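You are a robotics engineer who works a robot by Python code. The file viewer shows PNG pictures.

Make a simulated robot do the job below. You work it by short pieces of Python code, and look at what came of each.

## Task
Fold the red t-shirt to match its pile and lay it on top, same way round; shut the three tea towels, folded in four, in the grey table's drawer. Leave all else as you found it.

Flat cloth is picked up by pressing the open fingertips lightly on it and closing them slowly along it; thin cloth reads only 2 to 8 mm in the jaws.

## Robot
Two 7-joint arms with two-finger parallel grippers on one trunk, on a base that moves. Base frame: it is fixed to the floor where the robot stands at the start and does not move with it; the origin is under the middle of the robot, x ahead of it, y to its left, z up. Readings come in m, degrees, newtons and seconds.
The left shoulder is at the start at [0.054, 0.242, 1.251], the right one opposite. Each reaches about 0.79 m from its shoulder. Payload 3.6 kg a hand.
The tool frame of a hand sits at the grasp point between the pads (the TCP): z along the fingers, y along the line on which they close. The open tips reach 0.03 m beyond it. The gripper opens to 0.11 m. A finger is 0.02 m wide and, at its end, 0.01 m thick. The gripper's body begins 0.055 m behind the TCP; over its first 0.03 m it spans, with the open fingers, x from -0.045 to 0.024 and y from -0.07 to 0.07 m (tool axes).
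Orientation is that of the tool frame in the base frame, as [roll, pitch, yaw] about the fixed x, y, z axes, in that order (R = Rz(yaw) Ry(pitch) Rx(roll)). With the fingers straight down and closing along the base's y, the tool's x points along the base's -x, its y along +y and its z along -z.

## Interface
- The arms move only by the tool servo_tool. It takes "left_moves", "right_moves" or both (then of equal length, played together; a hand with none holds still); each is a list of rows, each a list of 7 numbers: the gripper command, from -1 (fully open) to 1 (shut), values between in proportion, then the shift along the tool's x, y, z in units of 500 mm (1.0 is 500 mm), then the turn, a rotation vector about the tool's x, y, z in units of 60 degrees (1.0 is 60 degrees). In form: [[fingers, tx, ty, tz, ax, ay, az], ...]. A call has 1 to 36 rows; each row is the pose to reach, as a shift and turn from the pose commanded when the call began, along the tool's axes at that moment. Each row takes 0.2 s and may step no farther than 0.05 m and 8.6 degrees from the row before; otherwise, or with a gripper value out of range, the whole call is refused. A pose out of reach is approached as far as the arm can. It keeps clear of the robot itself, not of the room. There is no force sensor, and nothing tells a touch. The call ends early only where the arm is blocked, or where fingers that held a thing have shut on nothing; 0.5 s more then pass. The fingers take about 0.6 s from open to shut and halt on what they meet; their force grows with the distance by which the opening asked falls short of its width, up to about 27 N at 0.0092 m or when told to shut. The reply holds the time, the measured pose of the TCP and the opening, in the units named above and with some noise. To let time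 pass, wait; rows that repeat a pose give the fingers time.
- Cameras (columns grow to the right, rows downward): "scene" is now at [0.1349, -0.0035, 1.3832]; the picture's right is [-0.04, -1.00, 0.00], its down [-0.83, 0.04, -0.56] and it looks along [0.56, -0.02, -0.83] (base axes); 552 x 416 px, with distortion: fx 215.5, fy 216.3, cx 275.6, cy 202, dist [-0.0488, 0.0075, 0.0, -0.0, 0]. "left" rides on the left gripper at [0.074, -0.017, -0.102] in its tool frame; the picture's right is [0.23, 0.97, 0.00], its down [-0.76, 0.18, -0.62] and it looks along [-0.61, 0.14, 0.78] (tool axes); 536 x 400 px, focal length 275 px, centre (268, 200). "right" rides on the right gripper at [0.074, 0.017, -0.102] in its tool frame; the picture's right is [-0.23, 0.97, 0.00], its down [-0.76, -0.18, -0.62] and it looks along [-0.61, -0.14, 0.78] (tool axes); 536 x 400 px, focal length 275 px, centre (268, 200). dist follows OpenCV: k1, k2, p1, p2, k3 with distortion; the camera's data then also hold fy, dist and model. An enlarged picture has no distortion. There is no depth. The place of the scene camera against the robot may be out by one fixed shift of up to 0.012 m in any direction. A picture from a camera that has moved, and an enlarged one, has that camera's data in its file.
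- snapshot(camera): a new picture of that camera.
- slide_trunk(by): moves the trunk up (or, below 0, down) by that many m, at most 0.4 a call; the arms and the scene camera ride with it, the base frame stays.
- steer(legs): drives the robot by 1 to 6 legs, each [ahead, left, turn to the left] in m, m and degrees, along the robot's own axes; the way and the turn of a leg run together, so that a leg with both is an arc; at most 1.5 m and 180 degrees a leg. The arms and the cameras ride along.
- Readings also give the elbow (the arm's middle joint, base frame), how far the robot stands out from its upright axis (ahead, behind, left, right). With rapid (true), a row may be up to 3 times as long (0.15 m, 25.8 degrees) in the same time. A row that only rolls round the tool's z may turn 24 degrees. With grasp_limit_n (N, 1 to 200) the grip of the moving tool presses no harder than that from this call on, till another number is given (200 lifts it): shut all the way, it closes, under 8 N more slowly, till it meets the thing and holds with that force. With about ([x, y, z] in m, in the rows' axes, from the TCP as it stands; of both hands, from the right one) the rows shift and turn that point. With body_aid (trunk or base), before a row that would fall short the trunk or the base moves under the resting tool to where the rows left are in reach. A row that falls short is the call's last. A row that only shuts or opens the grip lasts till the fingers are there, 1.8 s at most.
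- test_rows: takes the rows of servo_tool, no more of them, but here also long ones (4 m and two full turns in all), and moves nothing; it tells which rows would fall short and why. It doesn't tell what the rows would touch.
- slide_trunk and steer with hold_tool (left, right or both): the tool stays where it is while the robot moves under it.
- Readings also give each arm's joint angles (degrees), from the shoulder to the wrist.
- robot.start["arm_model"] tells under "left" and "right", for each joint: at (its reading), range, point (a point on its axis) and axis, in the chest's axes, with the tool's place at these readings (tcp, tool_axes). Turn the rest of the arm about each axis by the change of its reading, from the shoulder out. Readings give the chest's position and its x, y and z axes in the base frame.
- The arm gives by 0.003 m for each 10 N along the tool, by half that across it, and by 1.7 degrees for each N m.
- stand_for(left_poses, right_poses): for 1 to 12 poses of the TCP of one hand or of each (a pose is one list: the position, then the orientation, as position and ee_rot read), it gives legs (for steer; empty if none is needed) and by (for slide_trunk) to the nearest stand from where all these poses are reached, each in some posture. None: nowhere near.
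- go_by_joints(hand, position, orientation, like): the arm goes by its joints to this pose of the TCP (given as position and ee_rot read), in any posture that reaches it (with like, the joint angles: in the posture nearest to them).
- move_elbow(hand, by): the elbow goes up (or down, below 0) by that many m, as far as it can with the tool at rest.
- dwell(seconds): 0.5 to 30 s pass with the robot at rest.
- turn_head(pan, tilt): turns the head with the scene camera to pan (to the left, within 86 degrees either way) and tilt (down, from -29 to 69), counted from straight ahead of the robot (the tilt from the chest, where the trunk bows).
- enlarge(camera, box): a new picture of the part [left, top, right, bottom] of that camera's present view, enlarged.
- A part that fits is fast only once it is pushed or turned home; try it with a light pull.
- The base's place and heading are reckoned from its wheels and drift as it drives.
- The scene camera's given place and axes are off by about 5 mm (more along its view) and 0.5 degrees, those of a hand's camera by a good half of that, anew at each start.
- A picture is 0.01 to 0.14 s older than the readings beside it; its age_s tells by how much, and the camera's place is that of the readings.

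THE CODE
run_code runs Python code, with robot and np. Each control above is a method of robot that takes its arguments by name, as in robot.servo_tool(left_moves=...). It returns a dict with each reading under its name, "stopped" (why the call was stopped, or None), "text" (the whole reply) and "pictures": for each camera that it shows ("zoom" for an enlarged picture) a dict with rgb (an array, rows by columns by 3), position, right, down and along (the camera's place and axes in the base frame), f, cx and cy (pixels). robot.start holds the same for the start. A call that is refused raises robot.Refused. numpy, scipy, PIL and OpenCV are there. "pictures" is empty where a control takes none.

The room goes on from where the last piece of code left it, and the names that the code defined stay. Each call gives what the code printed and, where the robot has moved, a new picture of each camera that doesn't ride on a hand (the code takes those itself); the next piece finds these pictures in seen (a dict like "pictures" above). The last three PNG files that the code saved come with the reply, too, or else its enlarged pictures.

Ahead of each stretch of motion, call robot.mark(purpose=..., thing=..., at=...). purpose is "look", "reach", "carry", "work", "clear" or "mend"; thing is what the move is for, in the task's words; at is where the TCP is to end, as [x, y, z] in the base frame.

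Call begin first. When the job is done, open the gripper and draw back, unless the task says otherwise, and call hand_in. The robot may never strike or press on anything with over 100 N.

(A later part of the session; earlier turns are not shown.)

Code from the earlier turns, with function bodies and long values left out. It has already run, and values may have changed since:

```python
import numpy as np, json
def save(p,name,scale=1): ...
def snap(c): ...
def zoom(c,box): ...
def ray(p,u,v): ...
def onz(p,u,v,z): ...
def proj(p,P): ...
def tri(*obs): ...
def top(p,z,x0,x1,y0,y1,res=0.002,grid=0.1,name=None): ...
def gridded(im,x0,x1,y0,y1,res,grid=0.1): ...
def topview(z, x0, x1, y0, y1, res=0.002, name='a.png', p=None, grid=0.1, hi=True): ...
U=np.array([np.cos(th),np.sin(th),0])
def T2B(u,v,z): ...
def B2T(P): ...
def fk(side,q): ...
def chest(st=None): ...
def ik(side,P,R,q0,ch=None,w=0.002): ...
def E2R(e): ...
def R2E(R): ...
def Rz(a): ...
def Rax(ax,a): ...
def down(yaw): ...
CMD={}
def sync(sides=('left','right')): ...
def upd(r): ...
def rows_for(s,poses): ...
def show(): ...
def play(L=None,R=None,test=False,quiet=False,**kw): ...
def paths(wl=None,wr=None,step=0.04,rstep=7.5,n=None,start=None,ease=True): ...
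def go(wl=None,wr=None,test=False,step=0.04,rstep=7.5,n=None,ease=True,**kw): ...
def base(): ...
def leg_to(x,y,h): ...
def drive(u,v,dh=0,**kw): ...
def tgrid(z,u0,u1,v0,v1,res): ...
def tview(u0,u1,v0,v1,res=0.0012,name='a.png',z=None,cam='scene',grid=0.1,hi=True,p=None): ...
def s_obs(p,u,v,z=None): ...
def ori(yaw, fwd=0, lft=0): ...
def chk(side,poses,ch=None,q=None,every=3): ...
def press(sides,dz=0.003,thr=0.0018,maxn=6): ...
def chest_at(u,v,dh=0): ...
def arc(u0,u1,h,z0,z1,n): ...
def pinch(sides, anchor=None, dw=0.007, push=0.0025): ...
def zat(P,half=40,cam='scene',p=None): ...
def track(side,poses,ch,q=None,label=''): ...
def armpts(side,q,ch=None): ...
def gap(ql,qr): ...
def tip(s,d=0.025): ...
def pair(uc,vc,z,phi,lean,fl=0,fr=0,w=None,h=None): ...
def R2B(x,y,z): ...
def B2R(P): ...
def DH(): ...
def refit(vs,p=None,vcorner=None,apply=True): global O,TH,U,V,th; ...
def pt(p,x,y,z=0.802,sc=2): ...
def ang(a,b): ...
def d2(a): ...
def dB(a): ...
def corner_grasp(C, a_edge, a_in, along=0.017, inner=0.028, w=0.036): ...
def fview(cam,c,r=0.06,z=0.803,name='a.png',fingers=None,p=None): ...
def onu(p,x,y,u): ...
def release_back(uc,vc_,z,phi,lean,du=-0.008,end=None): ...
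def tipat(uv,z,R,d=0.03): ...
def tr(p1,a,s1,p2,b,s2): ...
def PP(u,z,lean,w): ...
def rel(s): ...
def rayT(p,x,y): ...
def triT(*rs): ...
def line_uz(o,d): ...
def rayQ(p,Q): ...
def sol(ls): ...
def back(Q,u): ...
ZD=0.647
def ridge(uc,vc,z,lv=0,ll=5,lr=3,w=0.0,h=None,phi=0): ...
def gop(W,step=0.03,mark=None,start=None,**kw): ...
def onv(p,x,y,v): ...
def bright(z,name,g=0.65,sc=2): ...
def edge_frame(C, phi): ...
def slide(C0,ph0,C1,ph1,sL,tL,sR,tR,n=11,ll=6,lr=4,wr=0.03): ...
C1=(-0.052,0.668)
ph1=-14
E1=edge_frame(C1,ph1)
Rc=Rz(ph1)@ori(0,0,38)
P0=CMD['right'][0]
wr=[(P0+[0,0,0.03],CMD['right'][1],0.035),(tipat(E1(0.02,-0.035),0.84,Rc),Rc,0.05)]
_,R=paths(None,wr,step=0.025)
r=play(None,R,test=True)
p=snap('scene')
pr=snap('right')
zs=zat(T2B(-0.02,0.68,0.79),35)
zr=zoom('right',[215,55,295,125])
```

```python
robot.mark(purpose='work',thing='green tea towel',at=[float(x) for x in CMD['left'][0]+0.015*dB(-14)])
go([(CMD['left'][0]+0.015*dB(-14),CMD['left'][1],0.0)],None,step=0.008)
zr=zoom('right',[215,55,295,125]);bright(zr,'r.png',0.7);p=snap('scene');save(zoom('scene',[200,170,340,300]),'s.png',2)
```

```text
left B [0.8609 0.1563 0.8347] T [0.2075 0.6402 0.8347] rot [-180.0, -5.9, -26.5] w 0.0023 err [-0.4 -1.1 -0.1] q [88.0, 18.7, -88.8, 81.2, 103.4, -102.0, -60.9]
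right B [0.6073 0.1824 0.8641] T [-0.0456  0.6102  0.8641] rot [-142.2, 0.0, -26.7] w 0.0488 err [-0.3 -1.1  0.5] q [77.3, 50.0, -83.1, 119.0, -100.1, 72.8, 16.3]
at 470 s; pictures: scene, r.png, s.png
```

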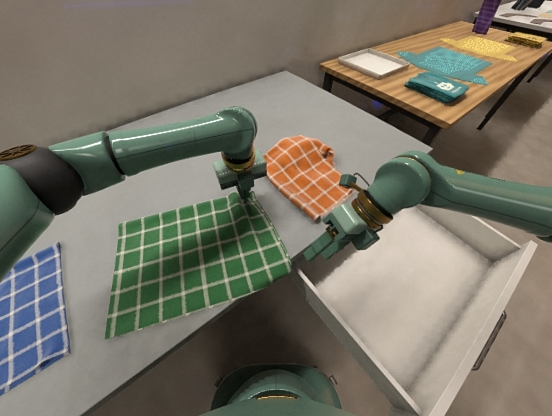

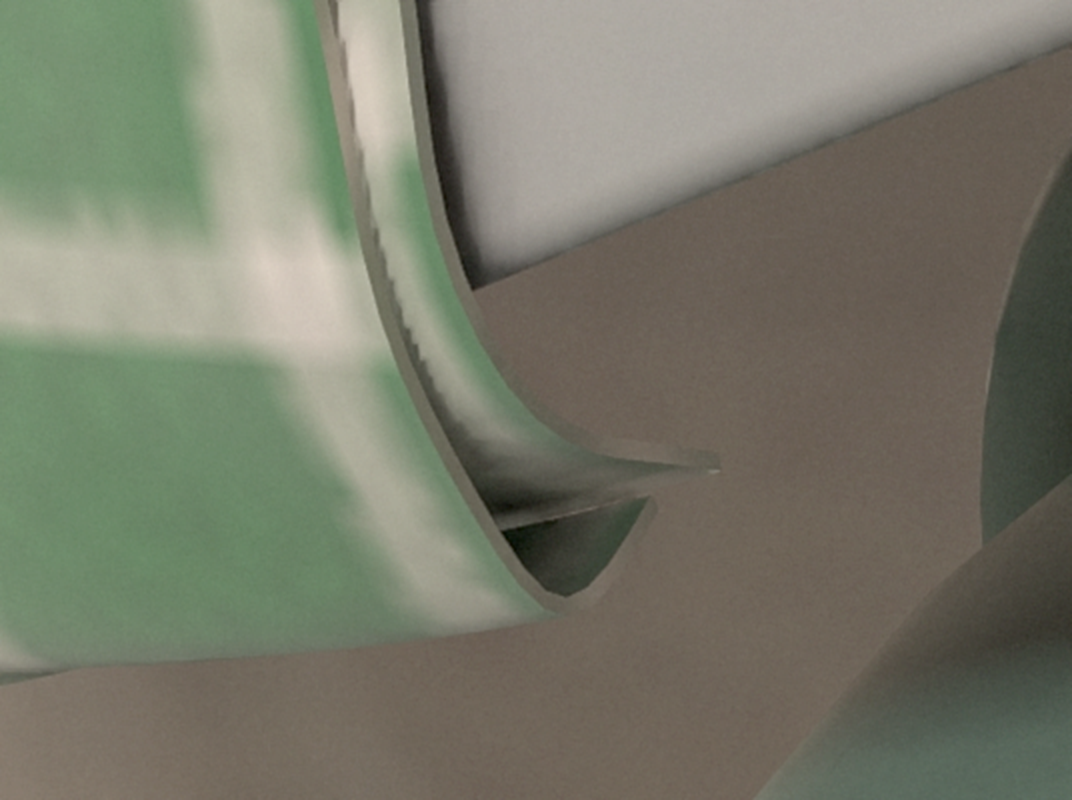

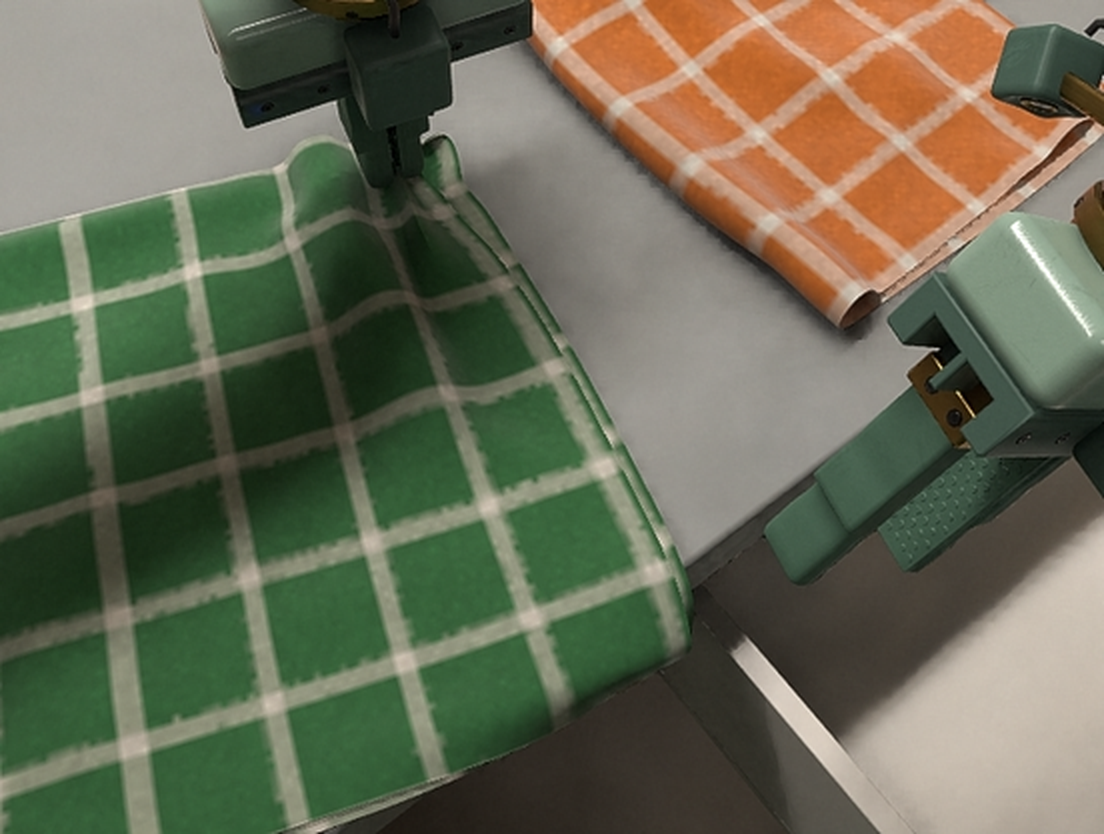

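```python
for nm,pts in dict(bottom=[(465,290,0.654),(520,400,0.6565),(600,455,0.659),(718,465,0.663)],top=[(380,300,0.659),(450,460,0.662),(565,605,0.667),(652,500,0.670)]).items():
    P=np.array([onv(zr,x/2,y/2,v) for x,y,v in pts]);print(nm,P.tolist(),np.linalg.norm(np.diff(P,axis=0),axis=1).sum().round(3))
def gpose(low,R,w):
    # TCP for the lower finger's tip (pad side) at T-point low; the lower finger is on the side of lower z
    n=R[:,1] if R[2,1]>0 else -R[:,1]
    return (T2B(*low)+n*w/2-0.03*R[:,2],R,w)
Rc=Rz(-14)@ori(0,0,48)
def parts(P,R,w):
    n=R[:,1] if R[2,1]>0 else -R[:,1];x=R[:,0];f=R[:,2]
    d=dict(lowtip=P-n*w/2+0.03*f+0.01*x,lowtip_out=P-n*(w/2+0.01)+0.03*f+0.01*x,lowbase=P-n*(w/2+0.02)-0.05*f+0.012*x,uptip=P+n*w/2+0.03*f,body=P-n*0.07-0.055*f+0.024*x,body2=P-n*0.07-0.085*f+0.024*x,cam=P+R@np.array([0.083,0.019,-0.114]))
    return {k:B2T(v).round(3).tolist() for k,v in d.items()}
G0=gpose((-0.0195,0.686,0.757),Rc,0.085);print(parts(*G0))
G1=gpose((-0.0205,0.688,0.803),Rc,0.045);print(parts(*G1))
```

```text
bottom [[-0.006, 0.654, 0.805], [-0.012, 0.656, 0.802], [-0.018, 0.659, 0.796], [-0.023, 0.663, 0.783]] 0.03
top [[-0.004, 0.659, 0.807], [-0.014, 0.662, 0.804], [-0.025, 0.667, 0.796], [-0.024, 0.67, 0.782]] 0.04
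{'lowtip': [-0.01, 0.684, 0.757], 'lowtip_out': [-0.011, 0.677, 0.75], 'lowbase': [-0.025, 0.612, 0.796], 'uptip': [-0.006, 0.741, 0.82], 'body': [-0.016, 0.601, 0.793], 'body2': [-0.021, 0.579, 0.814], 'cam': [0.039, 0.577, 0.871]}
{'lowtip': [-0.011, 0.686, 0.803], 'lowtip_out': [-0.012, 0.679, 0.796], 'lowbase': [-0.026, 0.614, 0.842], 'uptip': [-0.013, 0.717, 0.836], 'body': [-0.02, 0.59, 0.825], 'body2': [-0.026, 0.568, 0.845], 'cam': [0.035, 0.566, 0.902]}
at 470 s; pictures: none, as the robot has not moved
```

```python
f_=Rc[:,2]
G0=gpose((-0.020,0.686,0.757),Rc,0.085)
Gp=(G0[0]-0.055*f_,Rc,0.085)
G1=gpose((-0.0205,0.687,0.79),Rc,0.065)
G2=gpose((-0.018,0.688,0.814),Rc,0.045)
_,Ra=paths(None,[Gp,G0],step=0.018)
_,Rb=paths(None,[G1,G2],step=0.014,start={'right':list(Ra[-1])})
R=Ra+Rb
r=play(None,R,test=True);print(len(R))
if 'every row' in r['text']:
    robot.mark(purpose='reach',thing='green tea towel',at=[float(x) for x in G2[0]])
    play(None,R)
pr=snap('right');save(pr,'r.png',2);zr=zoom('right',[200,90,360,230]);bright(zr,'z.png',0.8);save(zoom('scene',[250,215,350,295]),'s.png',2)
```

```text
every row is in reach
14
left B [0.861  0.1565 0.8346] T [0.2076 0.6404 0.8346] rot [-180.0, -5.9, -26.5] w 0.0023 err [-0.3 -0.9 -0.2] q [88.0, 18.7, -88.8, 81.3, 103.4, -102.0, -60.9]
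right B [0.6482 0.2448 0.8508] T [-0.0194  0.68    0.8508] rot [-132.0, -0.1, -26.7] w 0.0446 err [ 0.1 -1.   0. ] q [69.4, 41.2, -81.2, 116.6, -98.7, 63.9, 20.5]
at 474 s; pictures: scene, r.png, z.png, s.png
```

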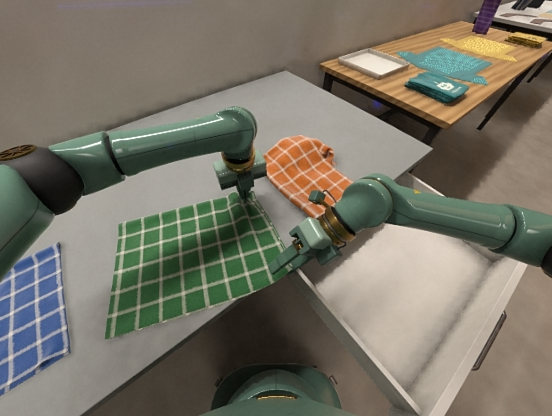

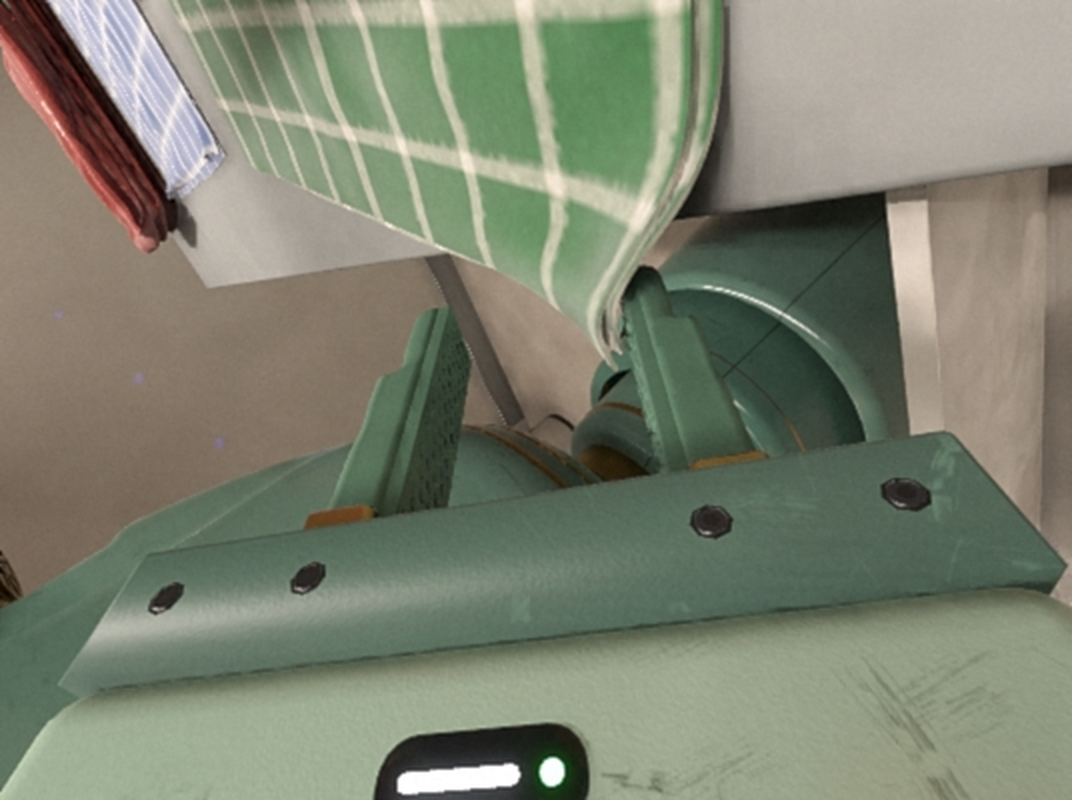

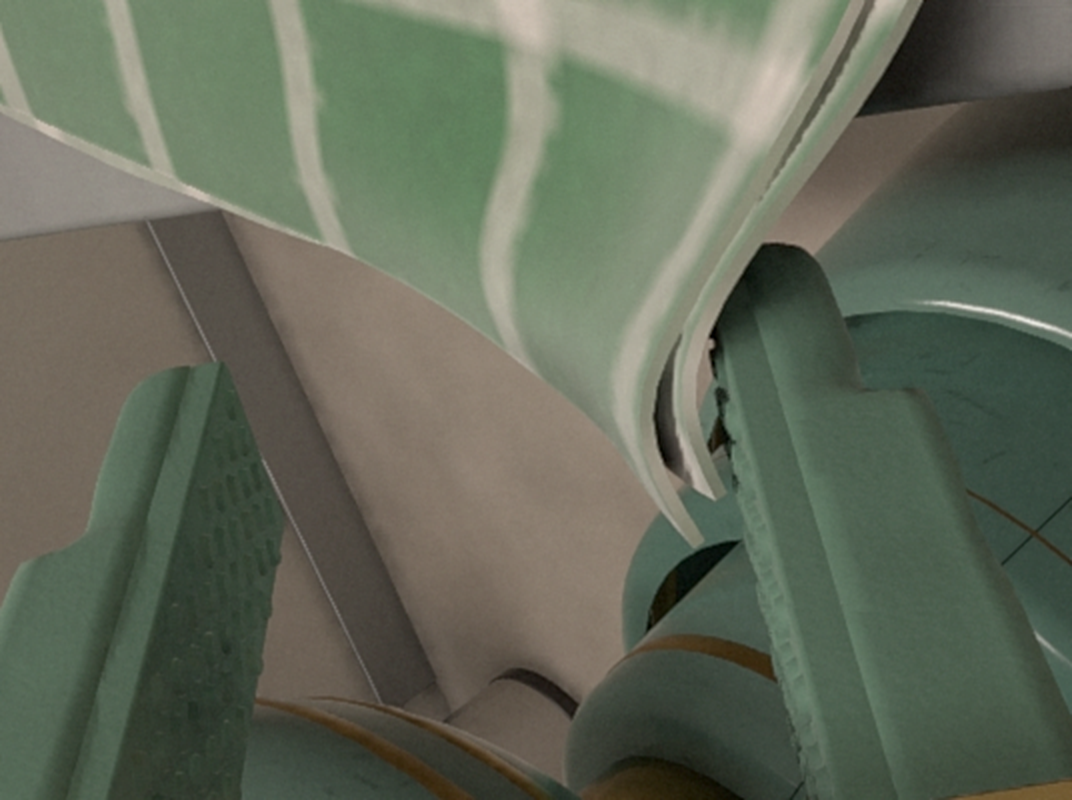

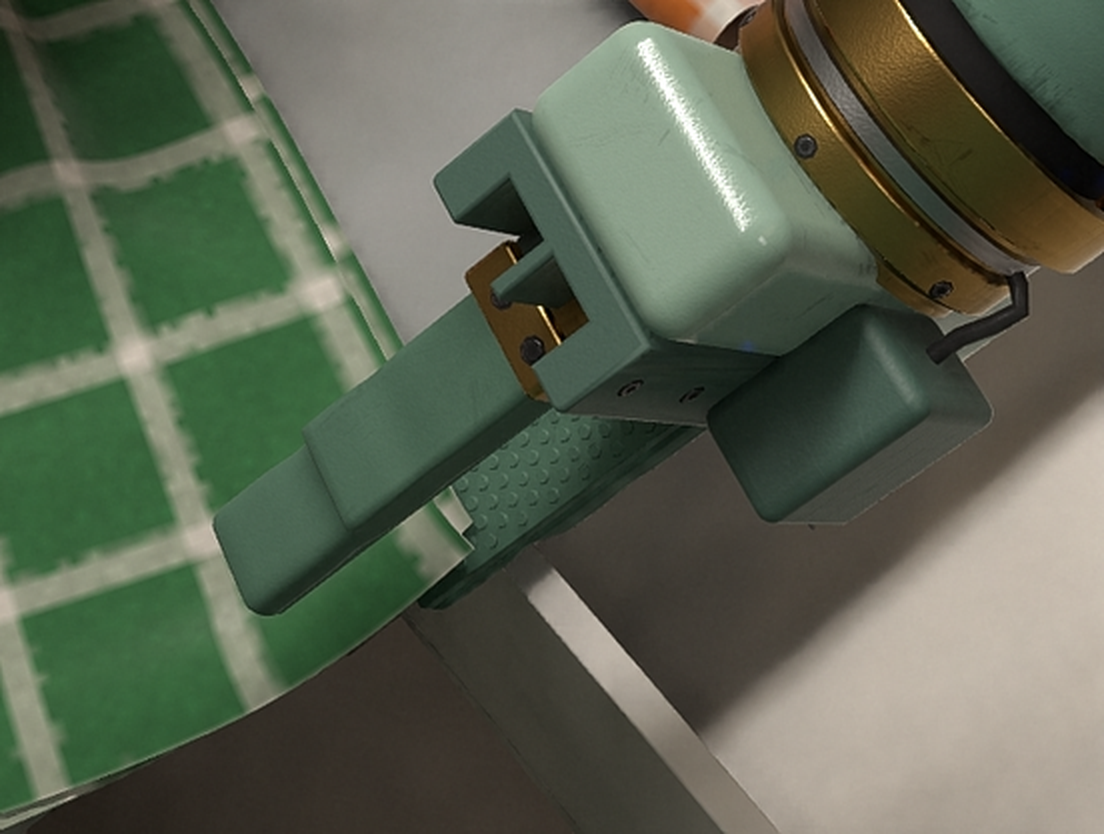

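```python
low=np.array([-0.0125,0.688,0.8135])
R=[gpose(low,Rc,0.04),gpose(low,Rc,0.028),gpose(low,Rc,0.016)]
g=gpose(low,Rc,0.005);R+=[(g[0],Rc,0.004),(g[0],Rc,0.0),(g[0],Rc,0.0)]
play(None,R)
zr=zoom('right',[200,90,360,230]);bright(zr,'z.png',0.8);save(zoom('scene',[250,215,350,295]),'s.png',2)
for s in('left','right'): print(s,B2T(tip(s)).round(4))
print(np.linalg.norm(tip('left')-tip('right')))
```

```text
left B [0.861  0.1565 0.8347] T [0.2076 0.6404 0.8347] rot [-180.0, -5.9, -26.5] w 0.0023 err [-0.3 -0.9 -0.1] q [88.0, 18.7, -88.8, 81.3, 103.4, -102.0, -60.9]
right B [0.6473 0.2317 0.8349] T [-0.0174  0.667   0.8349] rot [-131.8, 0.0, -26.6] w 0.0027 err [-0.1 -1.  -0.5] q [68.1, 41.7, -81.4, 113.3, -96.8, 64.0, 15.5]
left [0.2102 0.6408 0.81  ]
right [-0.013   0.686   0.8187]
0.22787969155498675
at 475 s; pictures: scene, z.png, s.png
```

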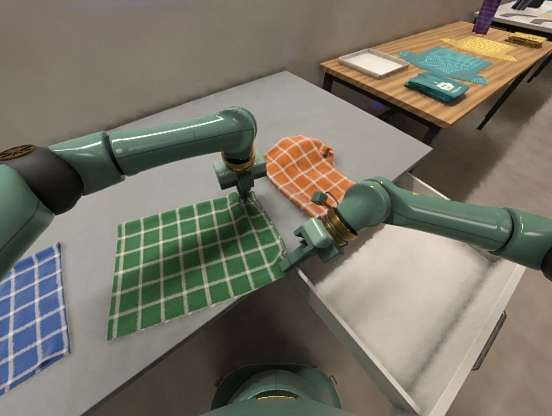

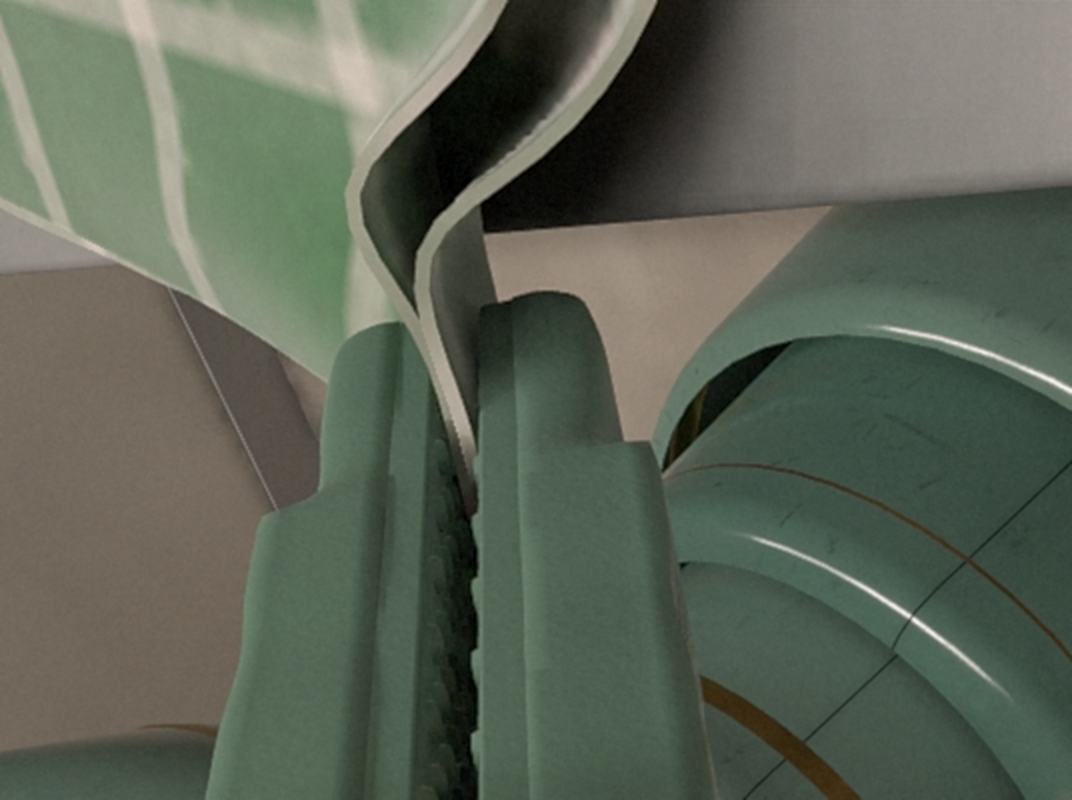

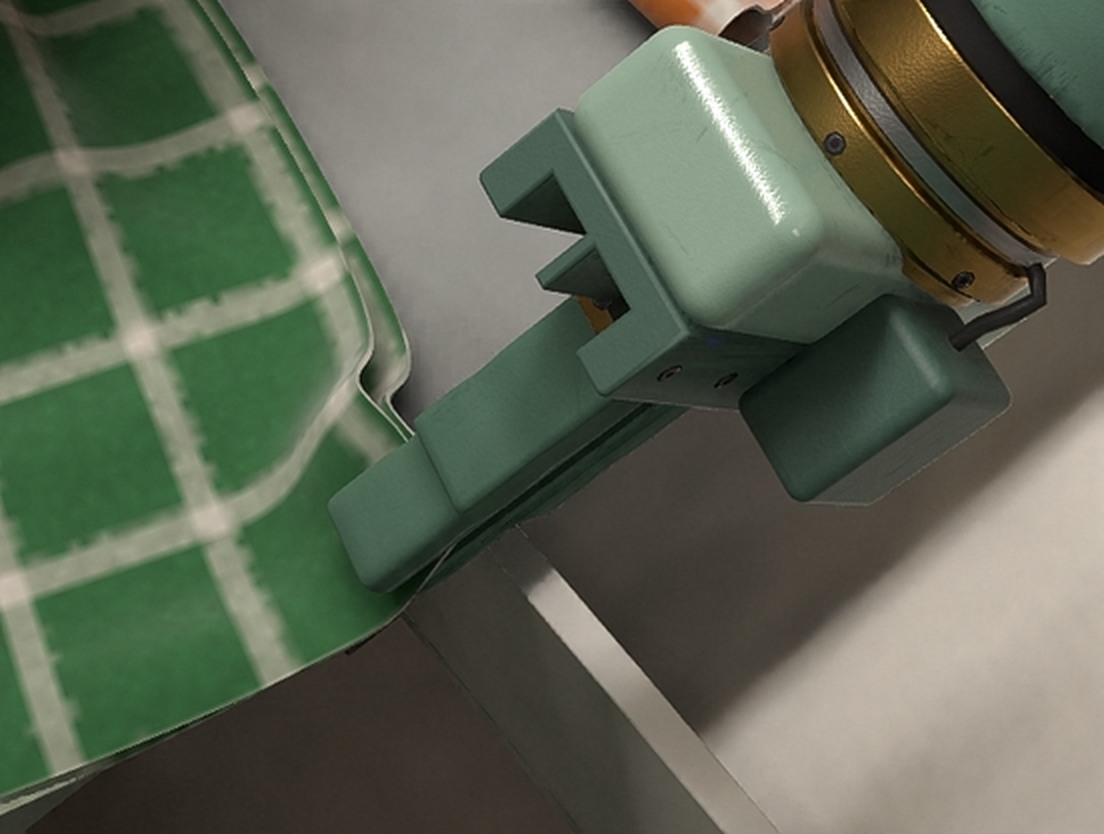

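```python
he=0.117
def eh(uc,vc,z,phi=0,lv=0,lvr=None,ll=4,lr=0,dl=0.015,w=0.0,h=None,dv=0.0,dz=0.0):
    h=h or he;d=d2(phi);n=d2(phi+90);out=[]
    for sg,f,l,e in((1,ll,lv,dl),(-1,lr,lv if lvr is None else lvr,0)):
        R=Rz(phi)@ori(0,f,l);k=1 if sg>0 else 0
        out.append((T2B(uc+sg*h*d[0]+k*dv*n[0],vc+sg*h*d[1]+k*dv*n[1],z+k*dz)+(e-0.025)*R[:,2],R,w))
    return out
W=[eh(0.10,0.675,0.875,-10,0,32,6,0,0.008,h=0.115),eh(0.125,0.72,1.02,0,-2,5,6,0),eh(0.14,0.70,1.16,20,-14,-14,4,0),eh(0.125,0.62,1.235,43,-28,-28,0,0)]
L,R=paths([x[0] for x in W],[x[1] for x in W],step=0.03)
r=play(L,R,test=True);ql=chk('left',L,every=5);qr=chk('right',R,every=5)
if 'every row' in r['text']:
    robot.mark(purpose='carry',thing='green tea towel',at=[float(x) for x in W[-1][1][0]])
    play(L,R)
p=snap('scene');save(p,'s.png',2);save(snap('left'),'l.png',2);save(snap('right'),'r.png',2)
```

```text
every row is in reach
left 0 [0.21 0.64 0.84] [  89.   19.  -89.   82.  105. -103.  -60.] 0.0 0.0
left 5 [0.23 0.69 0.97] [ 104.   30.  -89.   94.  123. -113.  -46.] 0.0 0.0
left 10 [0.25 0.74 1.11] [ 122.   38.  -88.   96.  140. -119.  -34.] 0.0 0.0
left 15 [0.23 0.73 1.22] [ 137.   37.  -89.   93.  143. -116.  -13.] 0.0 0.0
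left 18 [0.21 0.7  1.24] [ 141.   32.  -90.   93.  139. -112.   -0.] 0.0 0.0
right 0 [-0.02  0.67  0.84] [  71.   41.  -82.  115. -100.   66.   19.] 0.0 0.0
right 5 [-0.    0.71  0.98] [ 103.   22.  -85.  119. -107.   94.   35.] 0.0 0.0
right 10 [0.02 0.7  1.12] [ 132.   10.  -86.  103. -101.  116.    8.] 0.0 0.0
right 15 [0.03 0.61 1.23] [ 150.   17.  -95.   94. -106.  121.  -36.] 0.0 0.0
right 18 [0.03 0.55 1.26] [ 152.   24.  -98.   95. -109.  116.  -52.] 0.0 0.0
left B [0.8742 0.2167 1.2432] T [0.2073 0.7021 1.2432] rot [152.0, 0.1, 30.3] w 0.0023 err [-0.3 -1.1 -0.6] q [140.7, 31.8, -89.4, 92.7, 139.1, -112.6, 0.4]
right B [0.6687 0.1055 1.257 ] T [0.0311 0.5486 1.257 ] rot [152.1, -0.2, 30.1] w 0.0027 err [-0.3 -0.2 -0.1] q [152.8, 24.5, -98.3, 94.8, -108.5, 115.4, -51.2]
at 481 s; pictures: scene, s.png, l.png, r.png
```

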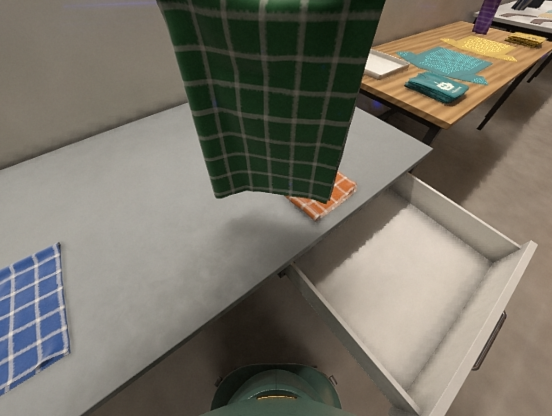

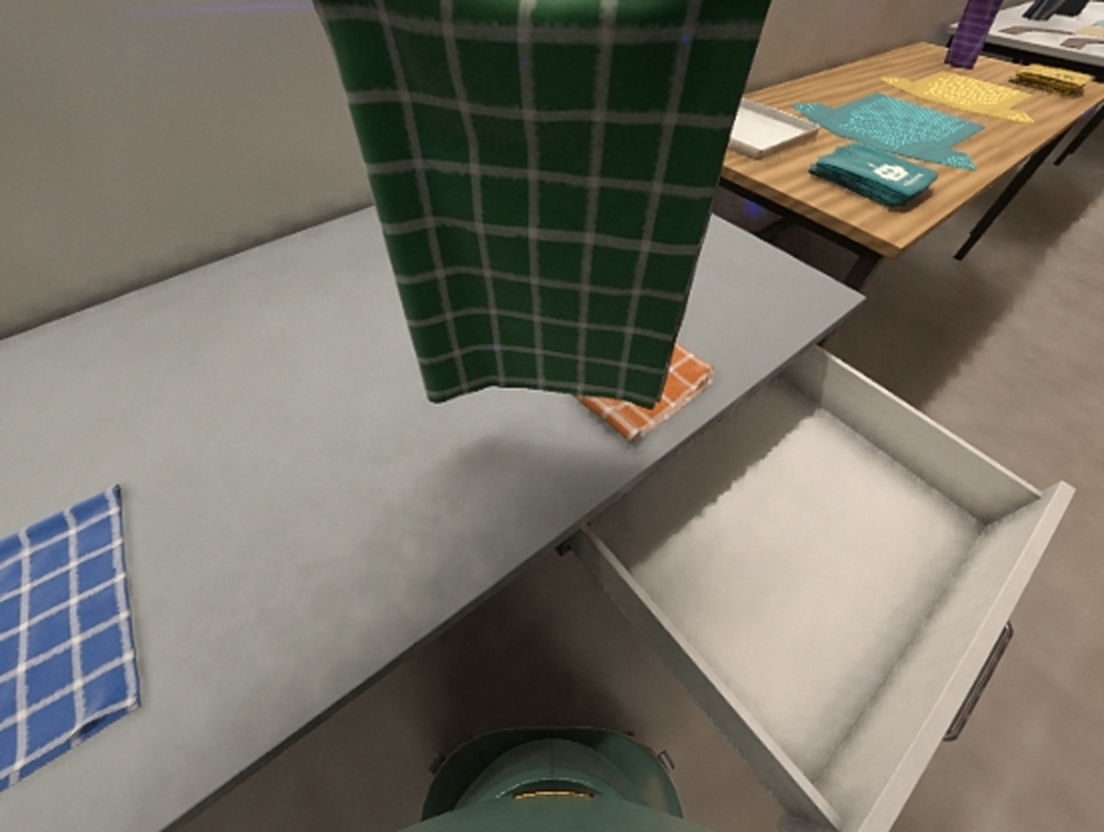

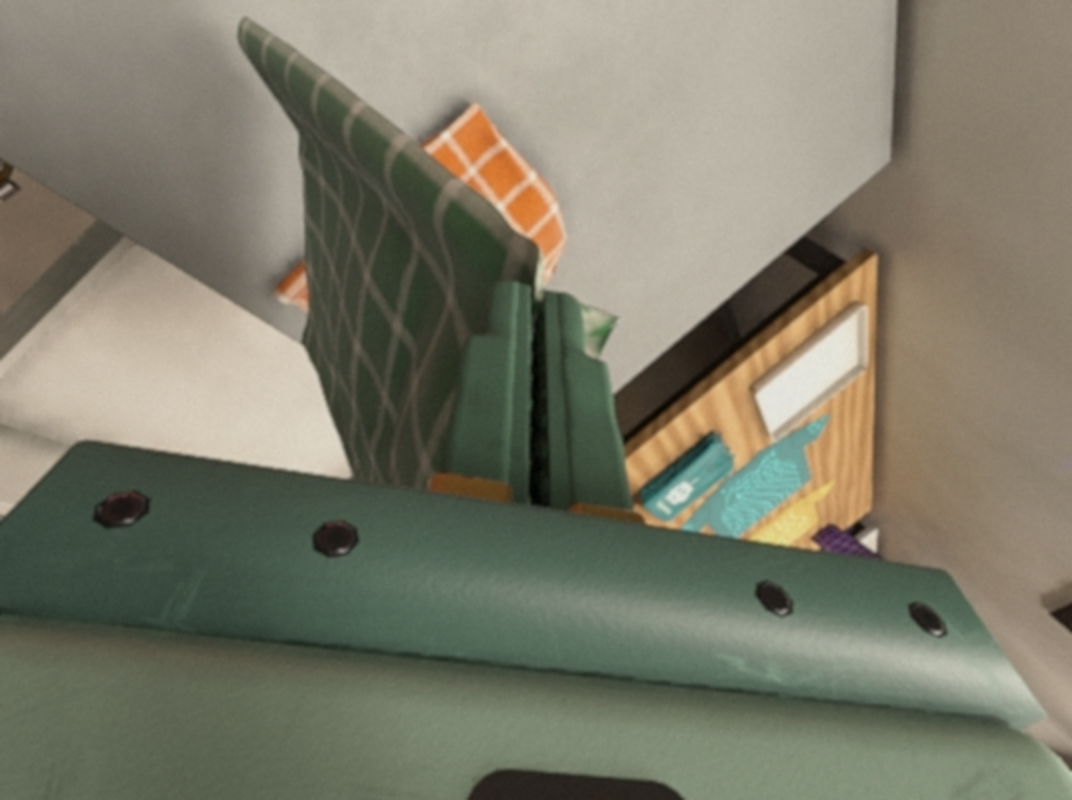

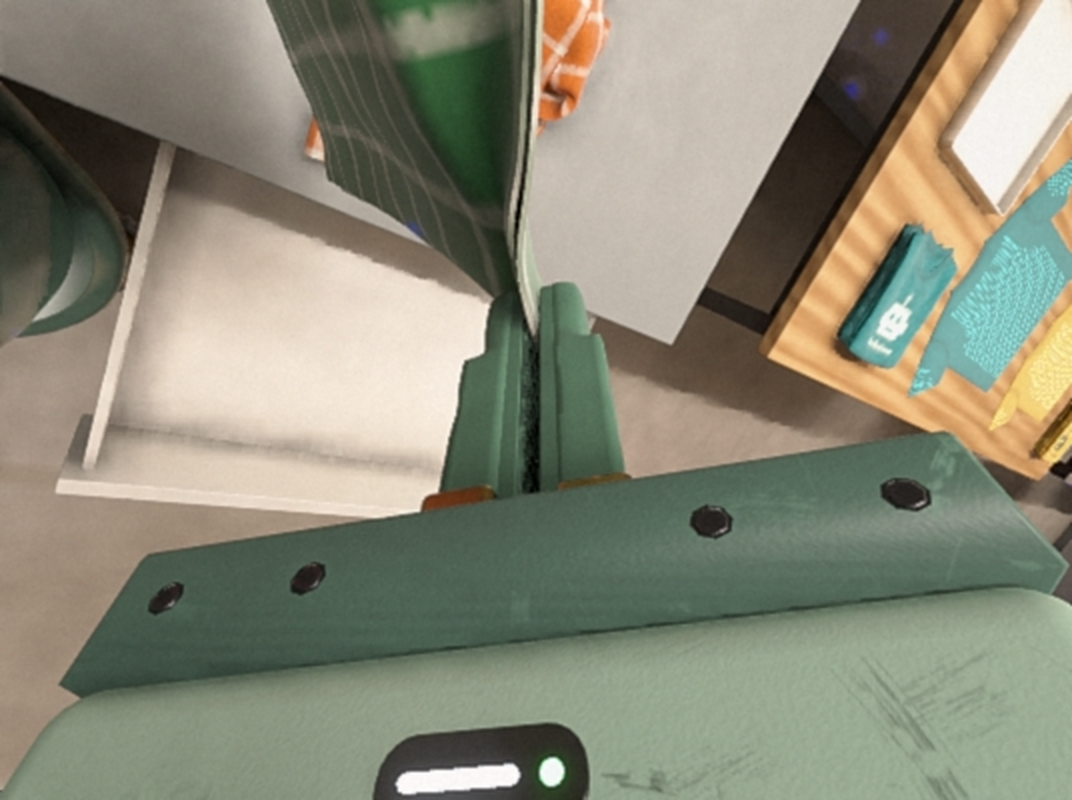

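```python
uc=-0.186
def slay(v0,zb,uc=uc,ll=(0,4,10,14,15)):
    # v0: where the open ends are to lie; zb: height of the bed
    A=[eh(uc,v0-0.02,zb+0.45,0,-30,ll=ll[0]),eh(uc,v0-0.065,zb+0.375,0,-32,ll=ll[0])]
    B=[eh(uc,v0+0.02,zb+0.335,0,-24,ll=ll[0]),eh(uc,v0+0.13,zb+0.28,0,-14,ll=ll[0]),eh(uc,v0+0.225,zb+0.20,0,-6,ll=ll[1])]
    C=[eh(uc,v0+0.18,zb+0.185,0,-2,ll=ll[1]),eh(uc,v0+0.10,zb+0.115,0,4,ll=ll[2]),eh(uc,v0+0.025,zb+0.03,0,6,ll=ll[4],dl=0.0,dv=0.014)]
    return A,B,C
for (u_,v_,h_) in [(-0.24,0.875,-85),(-0.22,0.87,-88)]:
    ch=chest_at(u_,v_,h_);print(u_,v_,h_)
    A,B,C=slay(0.24,ZD);W=A+B+C
    ql=track('left',[x[0][:2] for x in W],ch);qr=track('right',[x[1][:2] for x in W],ch)
P,R_,_=C[-1][0]
print('left cam corners',[B2T(P+R_@(np.array([0.083,-0.019,-0.114])+0.024*R_.T@d)).round(3) for d in(U,np.array([0,0,-1.]))])
```

```text
-0.24 0.875 -85
 left [-0.069  0.225  1.106] [121.  22. -94.  75. 111. -93. -13.] 0.0 0.0
 left [-0.069  0.18   1.03 ] [112.  18. -95.  67. 100. -82. -19.] 0.0 0.0
 left [-0.069  0.264  0.991] [ 113.   27. -100.   88.  105.  -86.   -6.] 0.0 0.0
 left [-0.069  0.372  0.937] [ 114.   34. -106.  110.  108.  -87.    8.] 0.0 0.0
 left [-0.07   0.466  0.857] [ 108.   33. -114.  122.  103.  -88.   21.] 0.0 0.0
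 left [-0.07   0.42   0.842] [ 104.   30. -111.  108.  108.  -87.   10.] 0.0 0.0
 left [-0.071  0.339  0.772] [  94.   15. -110.   72.  114.  -92.   -8.] 0.0 0.0
 left [-0.075  0.276  0.701] [  79.  -12. -108.   11.  112.  -90.  -39.] 0.0064 1.7
 right [-0.303  0.232  1.119] [ 130.   23. -104.   82. -118.   92.  -54.] 0.0 0.0
 right [-0.303  0.188  1.043] [ 120.   21. -106.   76. -123.   83.  -50.] 0.0 0.0
 right [-0.303  0.27   1.005] [ 121.   26. -106.   94. -123.   88.  -41.] 0.0 0.0
 right [-0.303  0.376  0.951] [ 117.   30. -107.  113. -122.   91.  -29.] 0.0 0.0
 right [-0.303  0.468  0.872] [ 107.   30. -110.  125. -128.   89.  -15.] 0.0 0.0
 right [-0.303  0.421  0.857] [ 105.   30. -109.  112. -121.   86.  -27.] 0.0 0.0
 right [-0.303  0.338  0.787] [  95.   22. -109.   82. -113.   83.  -49.] 0.0 0.0
 right [-0.303  0.262  0.702] [  81.    1. -106.   29. -106.   83.  -81.] 0.0 0.0
-0.22 0.87 -88
 left [-0.069  0.225  1.106] [121.  25. -94.  80. 111. -95.  -7.] 0.0 0.0
 left [-0.069  0.18   1.03 ] [112.  22. -96.  73.  99. -84. -14.] 0.0 0.0
 left [-0.069  0.264  0.991] [ 114.   30. -100.   93.  105.  -88.   -1.] 0.0 0.0
 left [-0.069  0.372  0.937] [ 114.   36. -106.  113.  108.  -89.   13.] 0.0 0.0
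 left [-0.07   0.466  0.857] [ 108.   34. -114.  125.  102.  -89.   27.] 0.0 0.0
 left [-0.07   0.42   0.842] [ 104.   32. -111.  111.  108.  -88.   15.] 0.0 0.0
 left [-0.071  0.339  0.772] [  94.   18. -110.   77.  113.  -92.   -3.] 0.0 0.0
 left [-0.075  0.276  0.701] [  79.   -9. -108.   17.  114.  -92.  -33.] 0.0001 0.0
 right [-0.303  0.232  1.119] [ 129.   22. -103.   81. -117.   91.  -55.] 0.0 0.0
 right [-0.303  0.188  1.043] [ 120.   19. -105.   75. -122.   82.  -52.] 0.0 0.0
 right [-0.303  0.27   1.005] [ 120.   25. -106.   94. -122.   87.  -43.] 0.0 0.0
 right [-0.303  0.376  0.951] [ 117.   30. -107.  113. -122.   90.  -31.] 0.0 0.0
 right [-0.303  0.468  0.872] [ 107.   30. -110.  125. -128.   88.  -17.] 0.0 0.0
 right [-0.303  0.421  0.857] [ 105.   29. -109.  112. -121.   86.  -29.] 0.0 0.0
 right [-0.303  0.338  0.787] [  95.   20. -109.   81. -113.   83.  -51.] 0.0 0.0
 right [-0.303  0.262  0.702] [  81.   -1. -106.   25. -106.   83.  -85.] 0.0001 0.0
left cam corners [array([-0.001,  0.283,  0.834]), array([-0.025,  0.283,  0.81 ])]
at 481 s; pictures: none, as the robot has not moved
```

```python
robot.mark(purpose='carry',thing='green tea towel',at=[float(x) for x in T2B(-0.297,0.28,0.70)])
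drive(-0.228,0.875,-87)
p=snap('scene');save(p,'s.png',2)
refit([0.03,0.08,0.15,0.2,0.25,0.3,0.35,0.4,0.45,0.5,0.55,0.6,0.65,0.7],p,apply=False)
tview(-0.45,0.15,-0.05,0.75,0.0009,name='a.png',p=p,z=0.765,grid=0.05);show()
```

```text
leg [ 6.900e-02  3.200e-02 -4.935e+01] stopped None base T [-0.226  0.875  0.   ] dh -87.7
edge fit: u0 -0.0019, turn -0.20 deg, n 11/14, res 0.0018
left B [ 0.523  -0.0572  1.2431] T [-0.0754  0.3579  1.2431] rot [152.0, 0.2, -19.4] w 0.0023 err [0. 0. 0.] q [140.7, 31.8, -89.4, 92.8, 139.0, -112.6, 0.5]
right B [0.3053 0.0279 1.257 ] T [-0.3065  0.3933  1.257 ] rot [152.1, -0.1, -19.5] w 0.0027 err [0. 0. 0.] q [152.8, 24.5, -98.3, 94.8, -108.5, 115.4, -51.2]
at 485 s; pictures: scene, s.png, a.png
```

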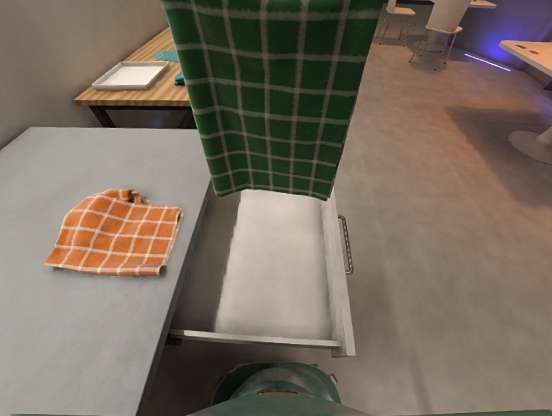

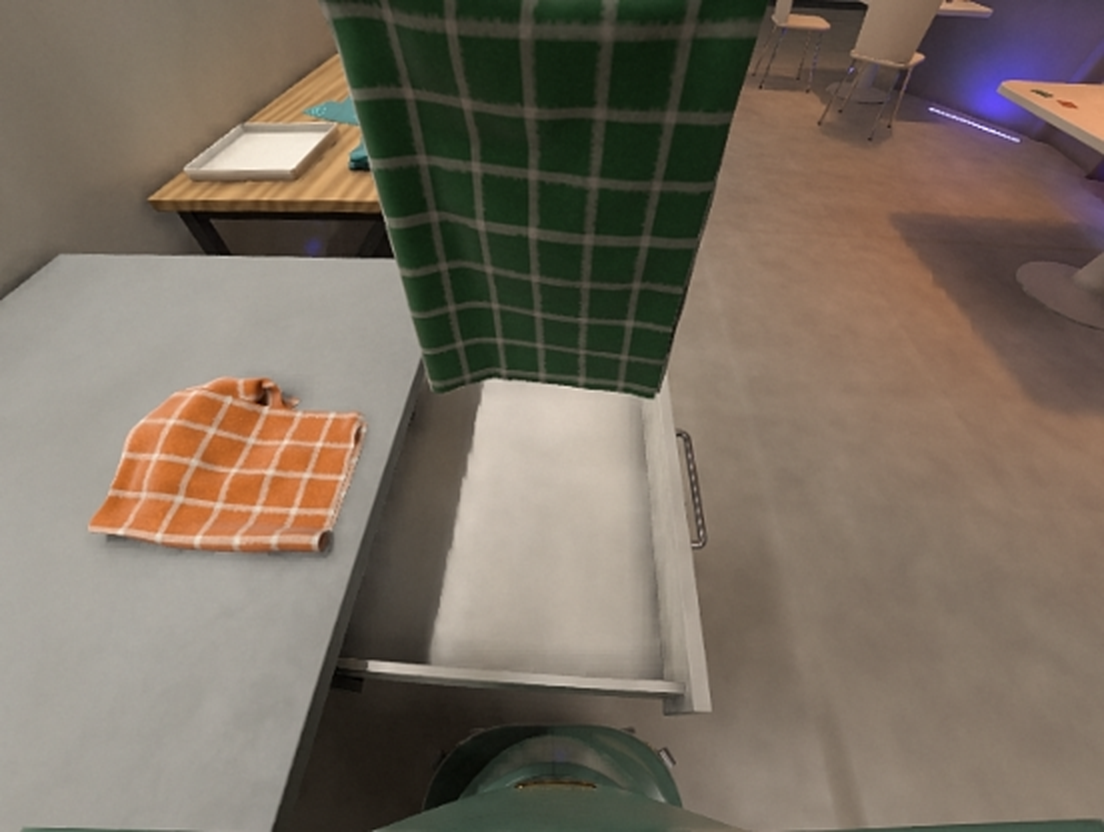

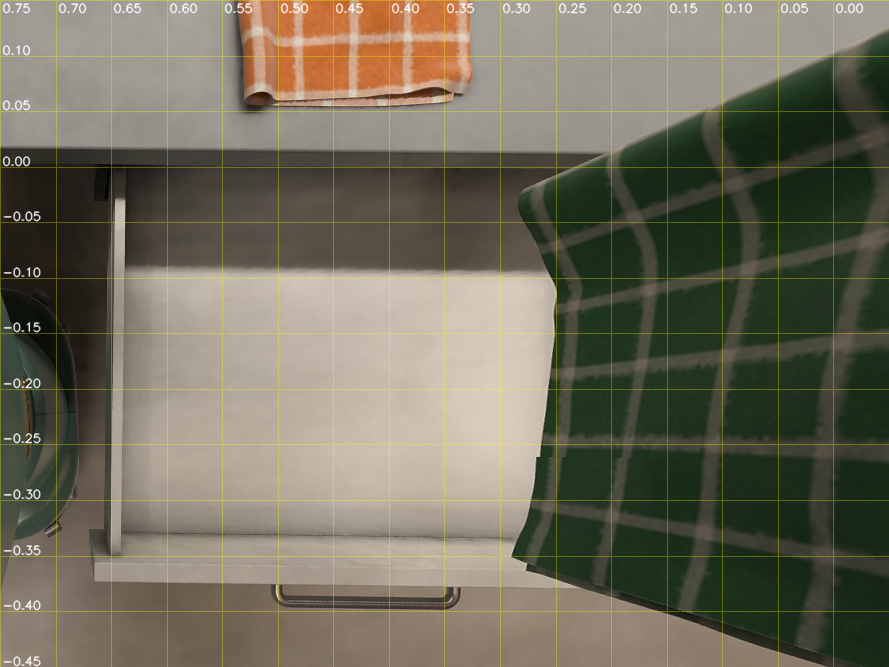

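```python
refit([0.3,0.35,0.4,0.45,0.5,0.55,0.6,0.65,0.7,0.75,0.8],p)
uc=-0.18
def playseq(groups,steps,mark=None,test_only=False,**kw):
    L=[];R=[];st=None
    for W,stp in zip(groups,steps):
        l,r=paths([x[0] for x in W],[x[1] for x in W],step=stp,start=st);L+=l;R+=r;st={'left':list(l[-1]),'right':list(r[-1])}
    r=play(L,R,test=True)
    if 'every row' in r['text'] and not test_only:
        if mark: robot.mark(purpose=mark[0],thing=mark[1],at=[float(x) for x in R[-1][0]])
        play(L,R,**kw)
    return L,R
A,B,C=slay(0.255,ZD,uc)
playseq([A,B,C],[0.028,0.026,0.026],test_only=True)
playseq([A,B],[0.028,0.026],('carry','green tea towel'))
p=snap('scene');save(p,'s.png',2);tview(-0.40,0.05,0.1,0.7,0.0007,name='a.png',p=p,z=ZD+0.003,grid=0.05);save(snap('left'),'l.png',2)
```

```text
edge fit: u0 -0.0040, turn -0.43 deg, n 10/11, res 0.0003
every row is in reach
every row is in reach
left B [0.5607 0.0616 0.8566] T [-0.0642  0.4816  0.8566] rot [173.9, -4.2, -13.0] w 0.0023 err [-0.4  0.7 -0.3] q [103.8, 37.4, -109.5, 127.5, 101.9, -94.0, 27.8]
right B [0.3342 0.1152 0.8716] T [-0.297   0.4826  0.8716] rot [173.9, 0.0, -13.2] w 0.0027 err [ 0.  -0.1 -0.3] q [107.5, 27.7, -109.7, 126.6, -128.4, 88.9, -12.4]
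at 492 s; pictures: scene, s.png, a.png, l.png
```

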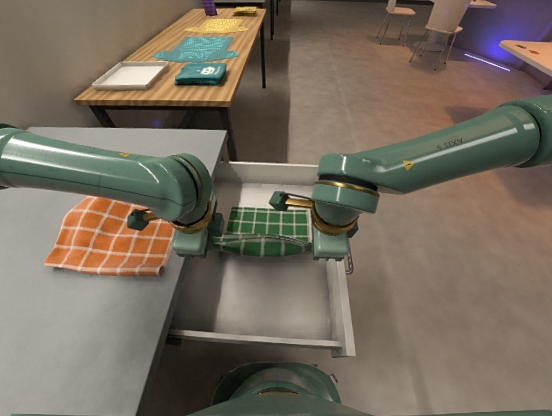

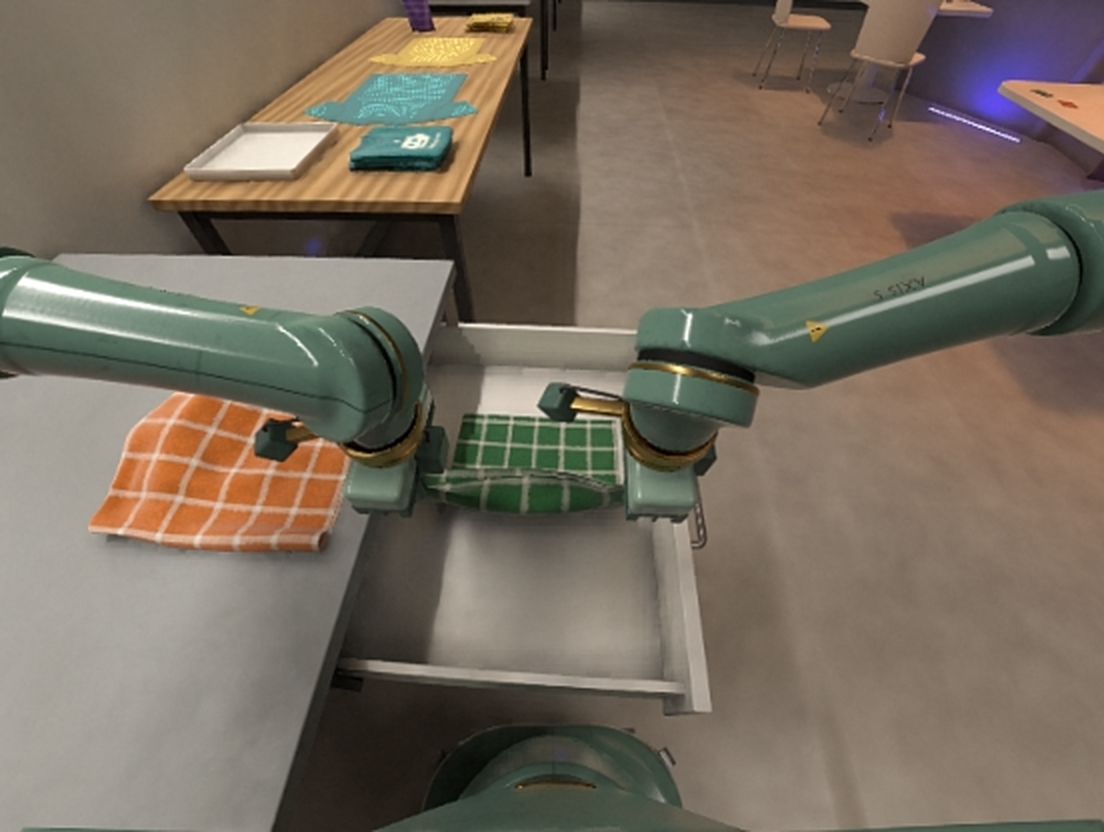

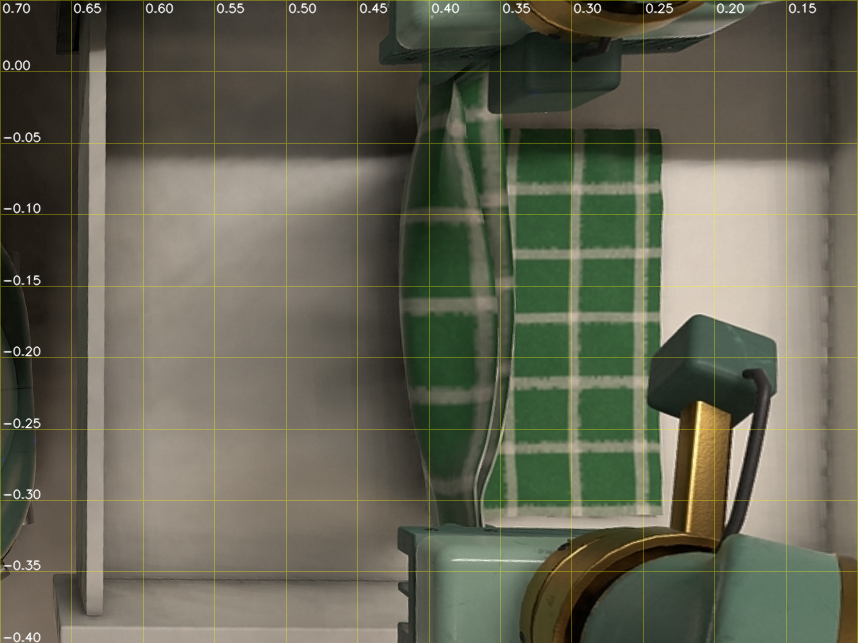

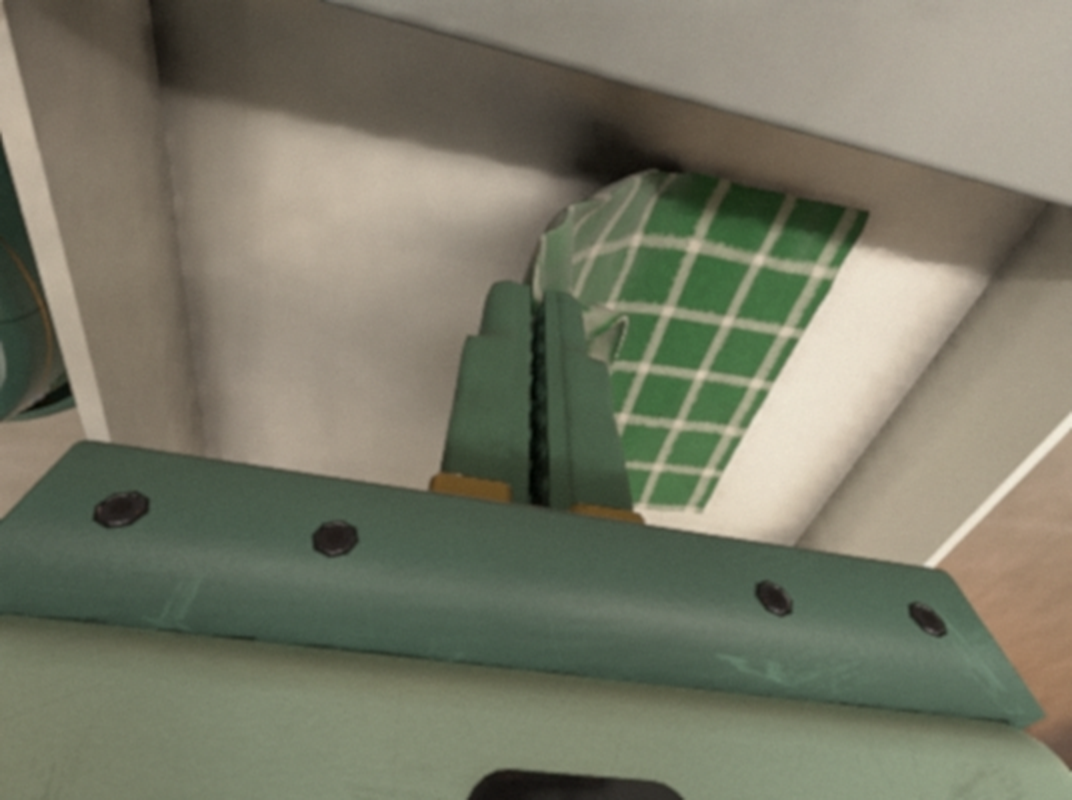

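```python
pl=snap('left');print([B2T(onz(pl,x/2,y/2,ZD+0.004)).round(3) for x,y in((868,211),(703,510))])
hem=0.239
C=[eh(uc,0.425,ZD+0.18,0,-2,ll=5),eh(uc,hem+0.10,ZD+0.11,0,2,ll=10),eh(uc,hem+0.026,ZD+0.03,0,2,ll=14,dl=0.0,dv=0.014)]
L,R=playseq([C],[0.024],('work','green tea towel'))
p=snap('scene');save(p,'s.png',2);tview(-0.40,0.05,0.1,0.7,0.0007,name='a.png',p=p,z=ZD+0.006,grid=0.05);save(snap('left'),'l.png',2);save(snap('right'),'r.png',2)
```

```text
[array([-0.045,  0.253,  0.651]), array([-0.305,  0.252,  0.651])]
every row is in reach
left B [ 0.5101 -0.1357  0.7015] T [-0.0689  0.278   0.7015] rot [-178.1, -13.9, -13.0] w 0.0023 err [ 0.2 -0.2  0.3] q [80.6, 0.5, -103.6, 34.4, 104.1, -89.0, -26.1]
right B [ 0.2847 -0.0983  0.7019] T [-0.2969  0.2634  0.7019] rot [-178.3, -0.2, -13.0] w 0.0027 err [-0.  -0.7 -0.1] q [83.2, 2.8, -109.0, 37.0, -105.7, 76.2, -72.8]
at 495 s; pictures: scene, a.png, l.png, r.png
```

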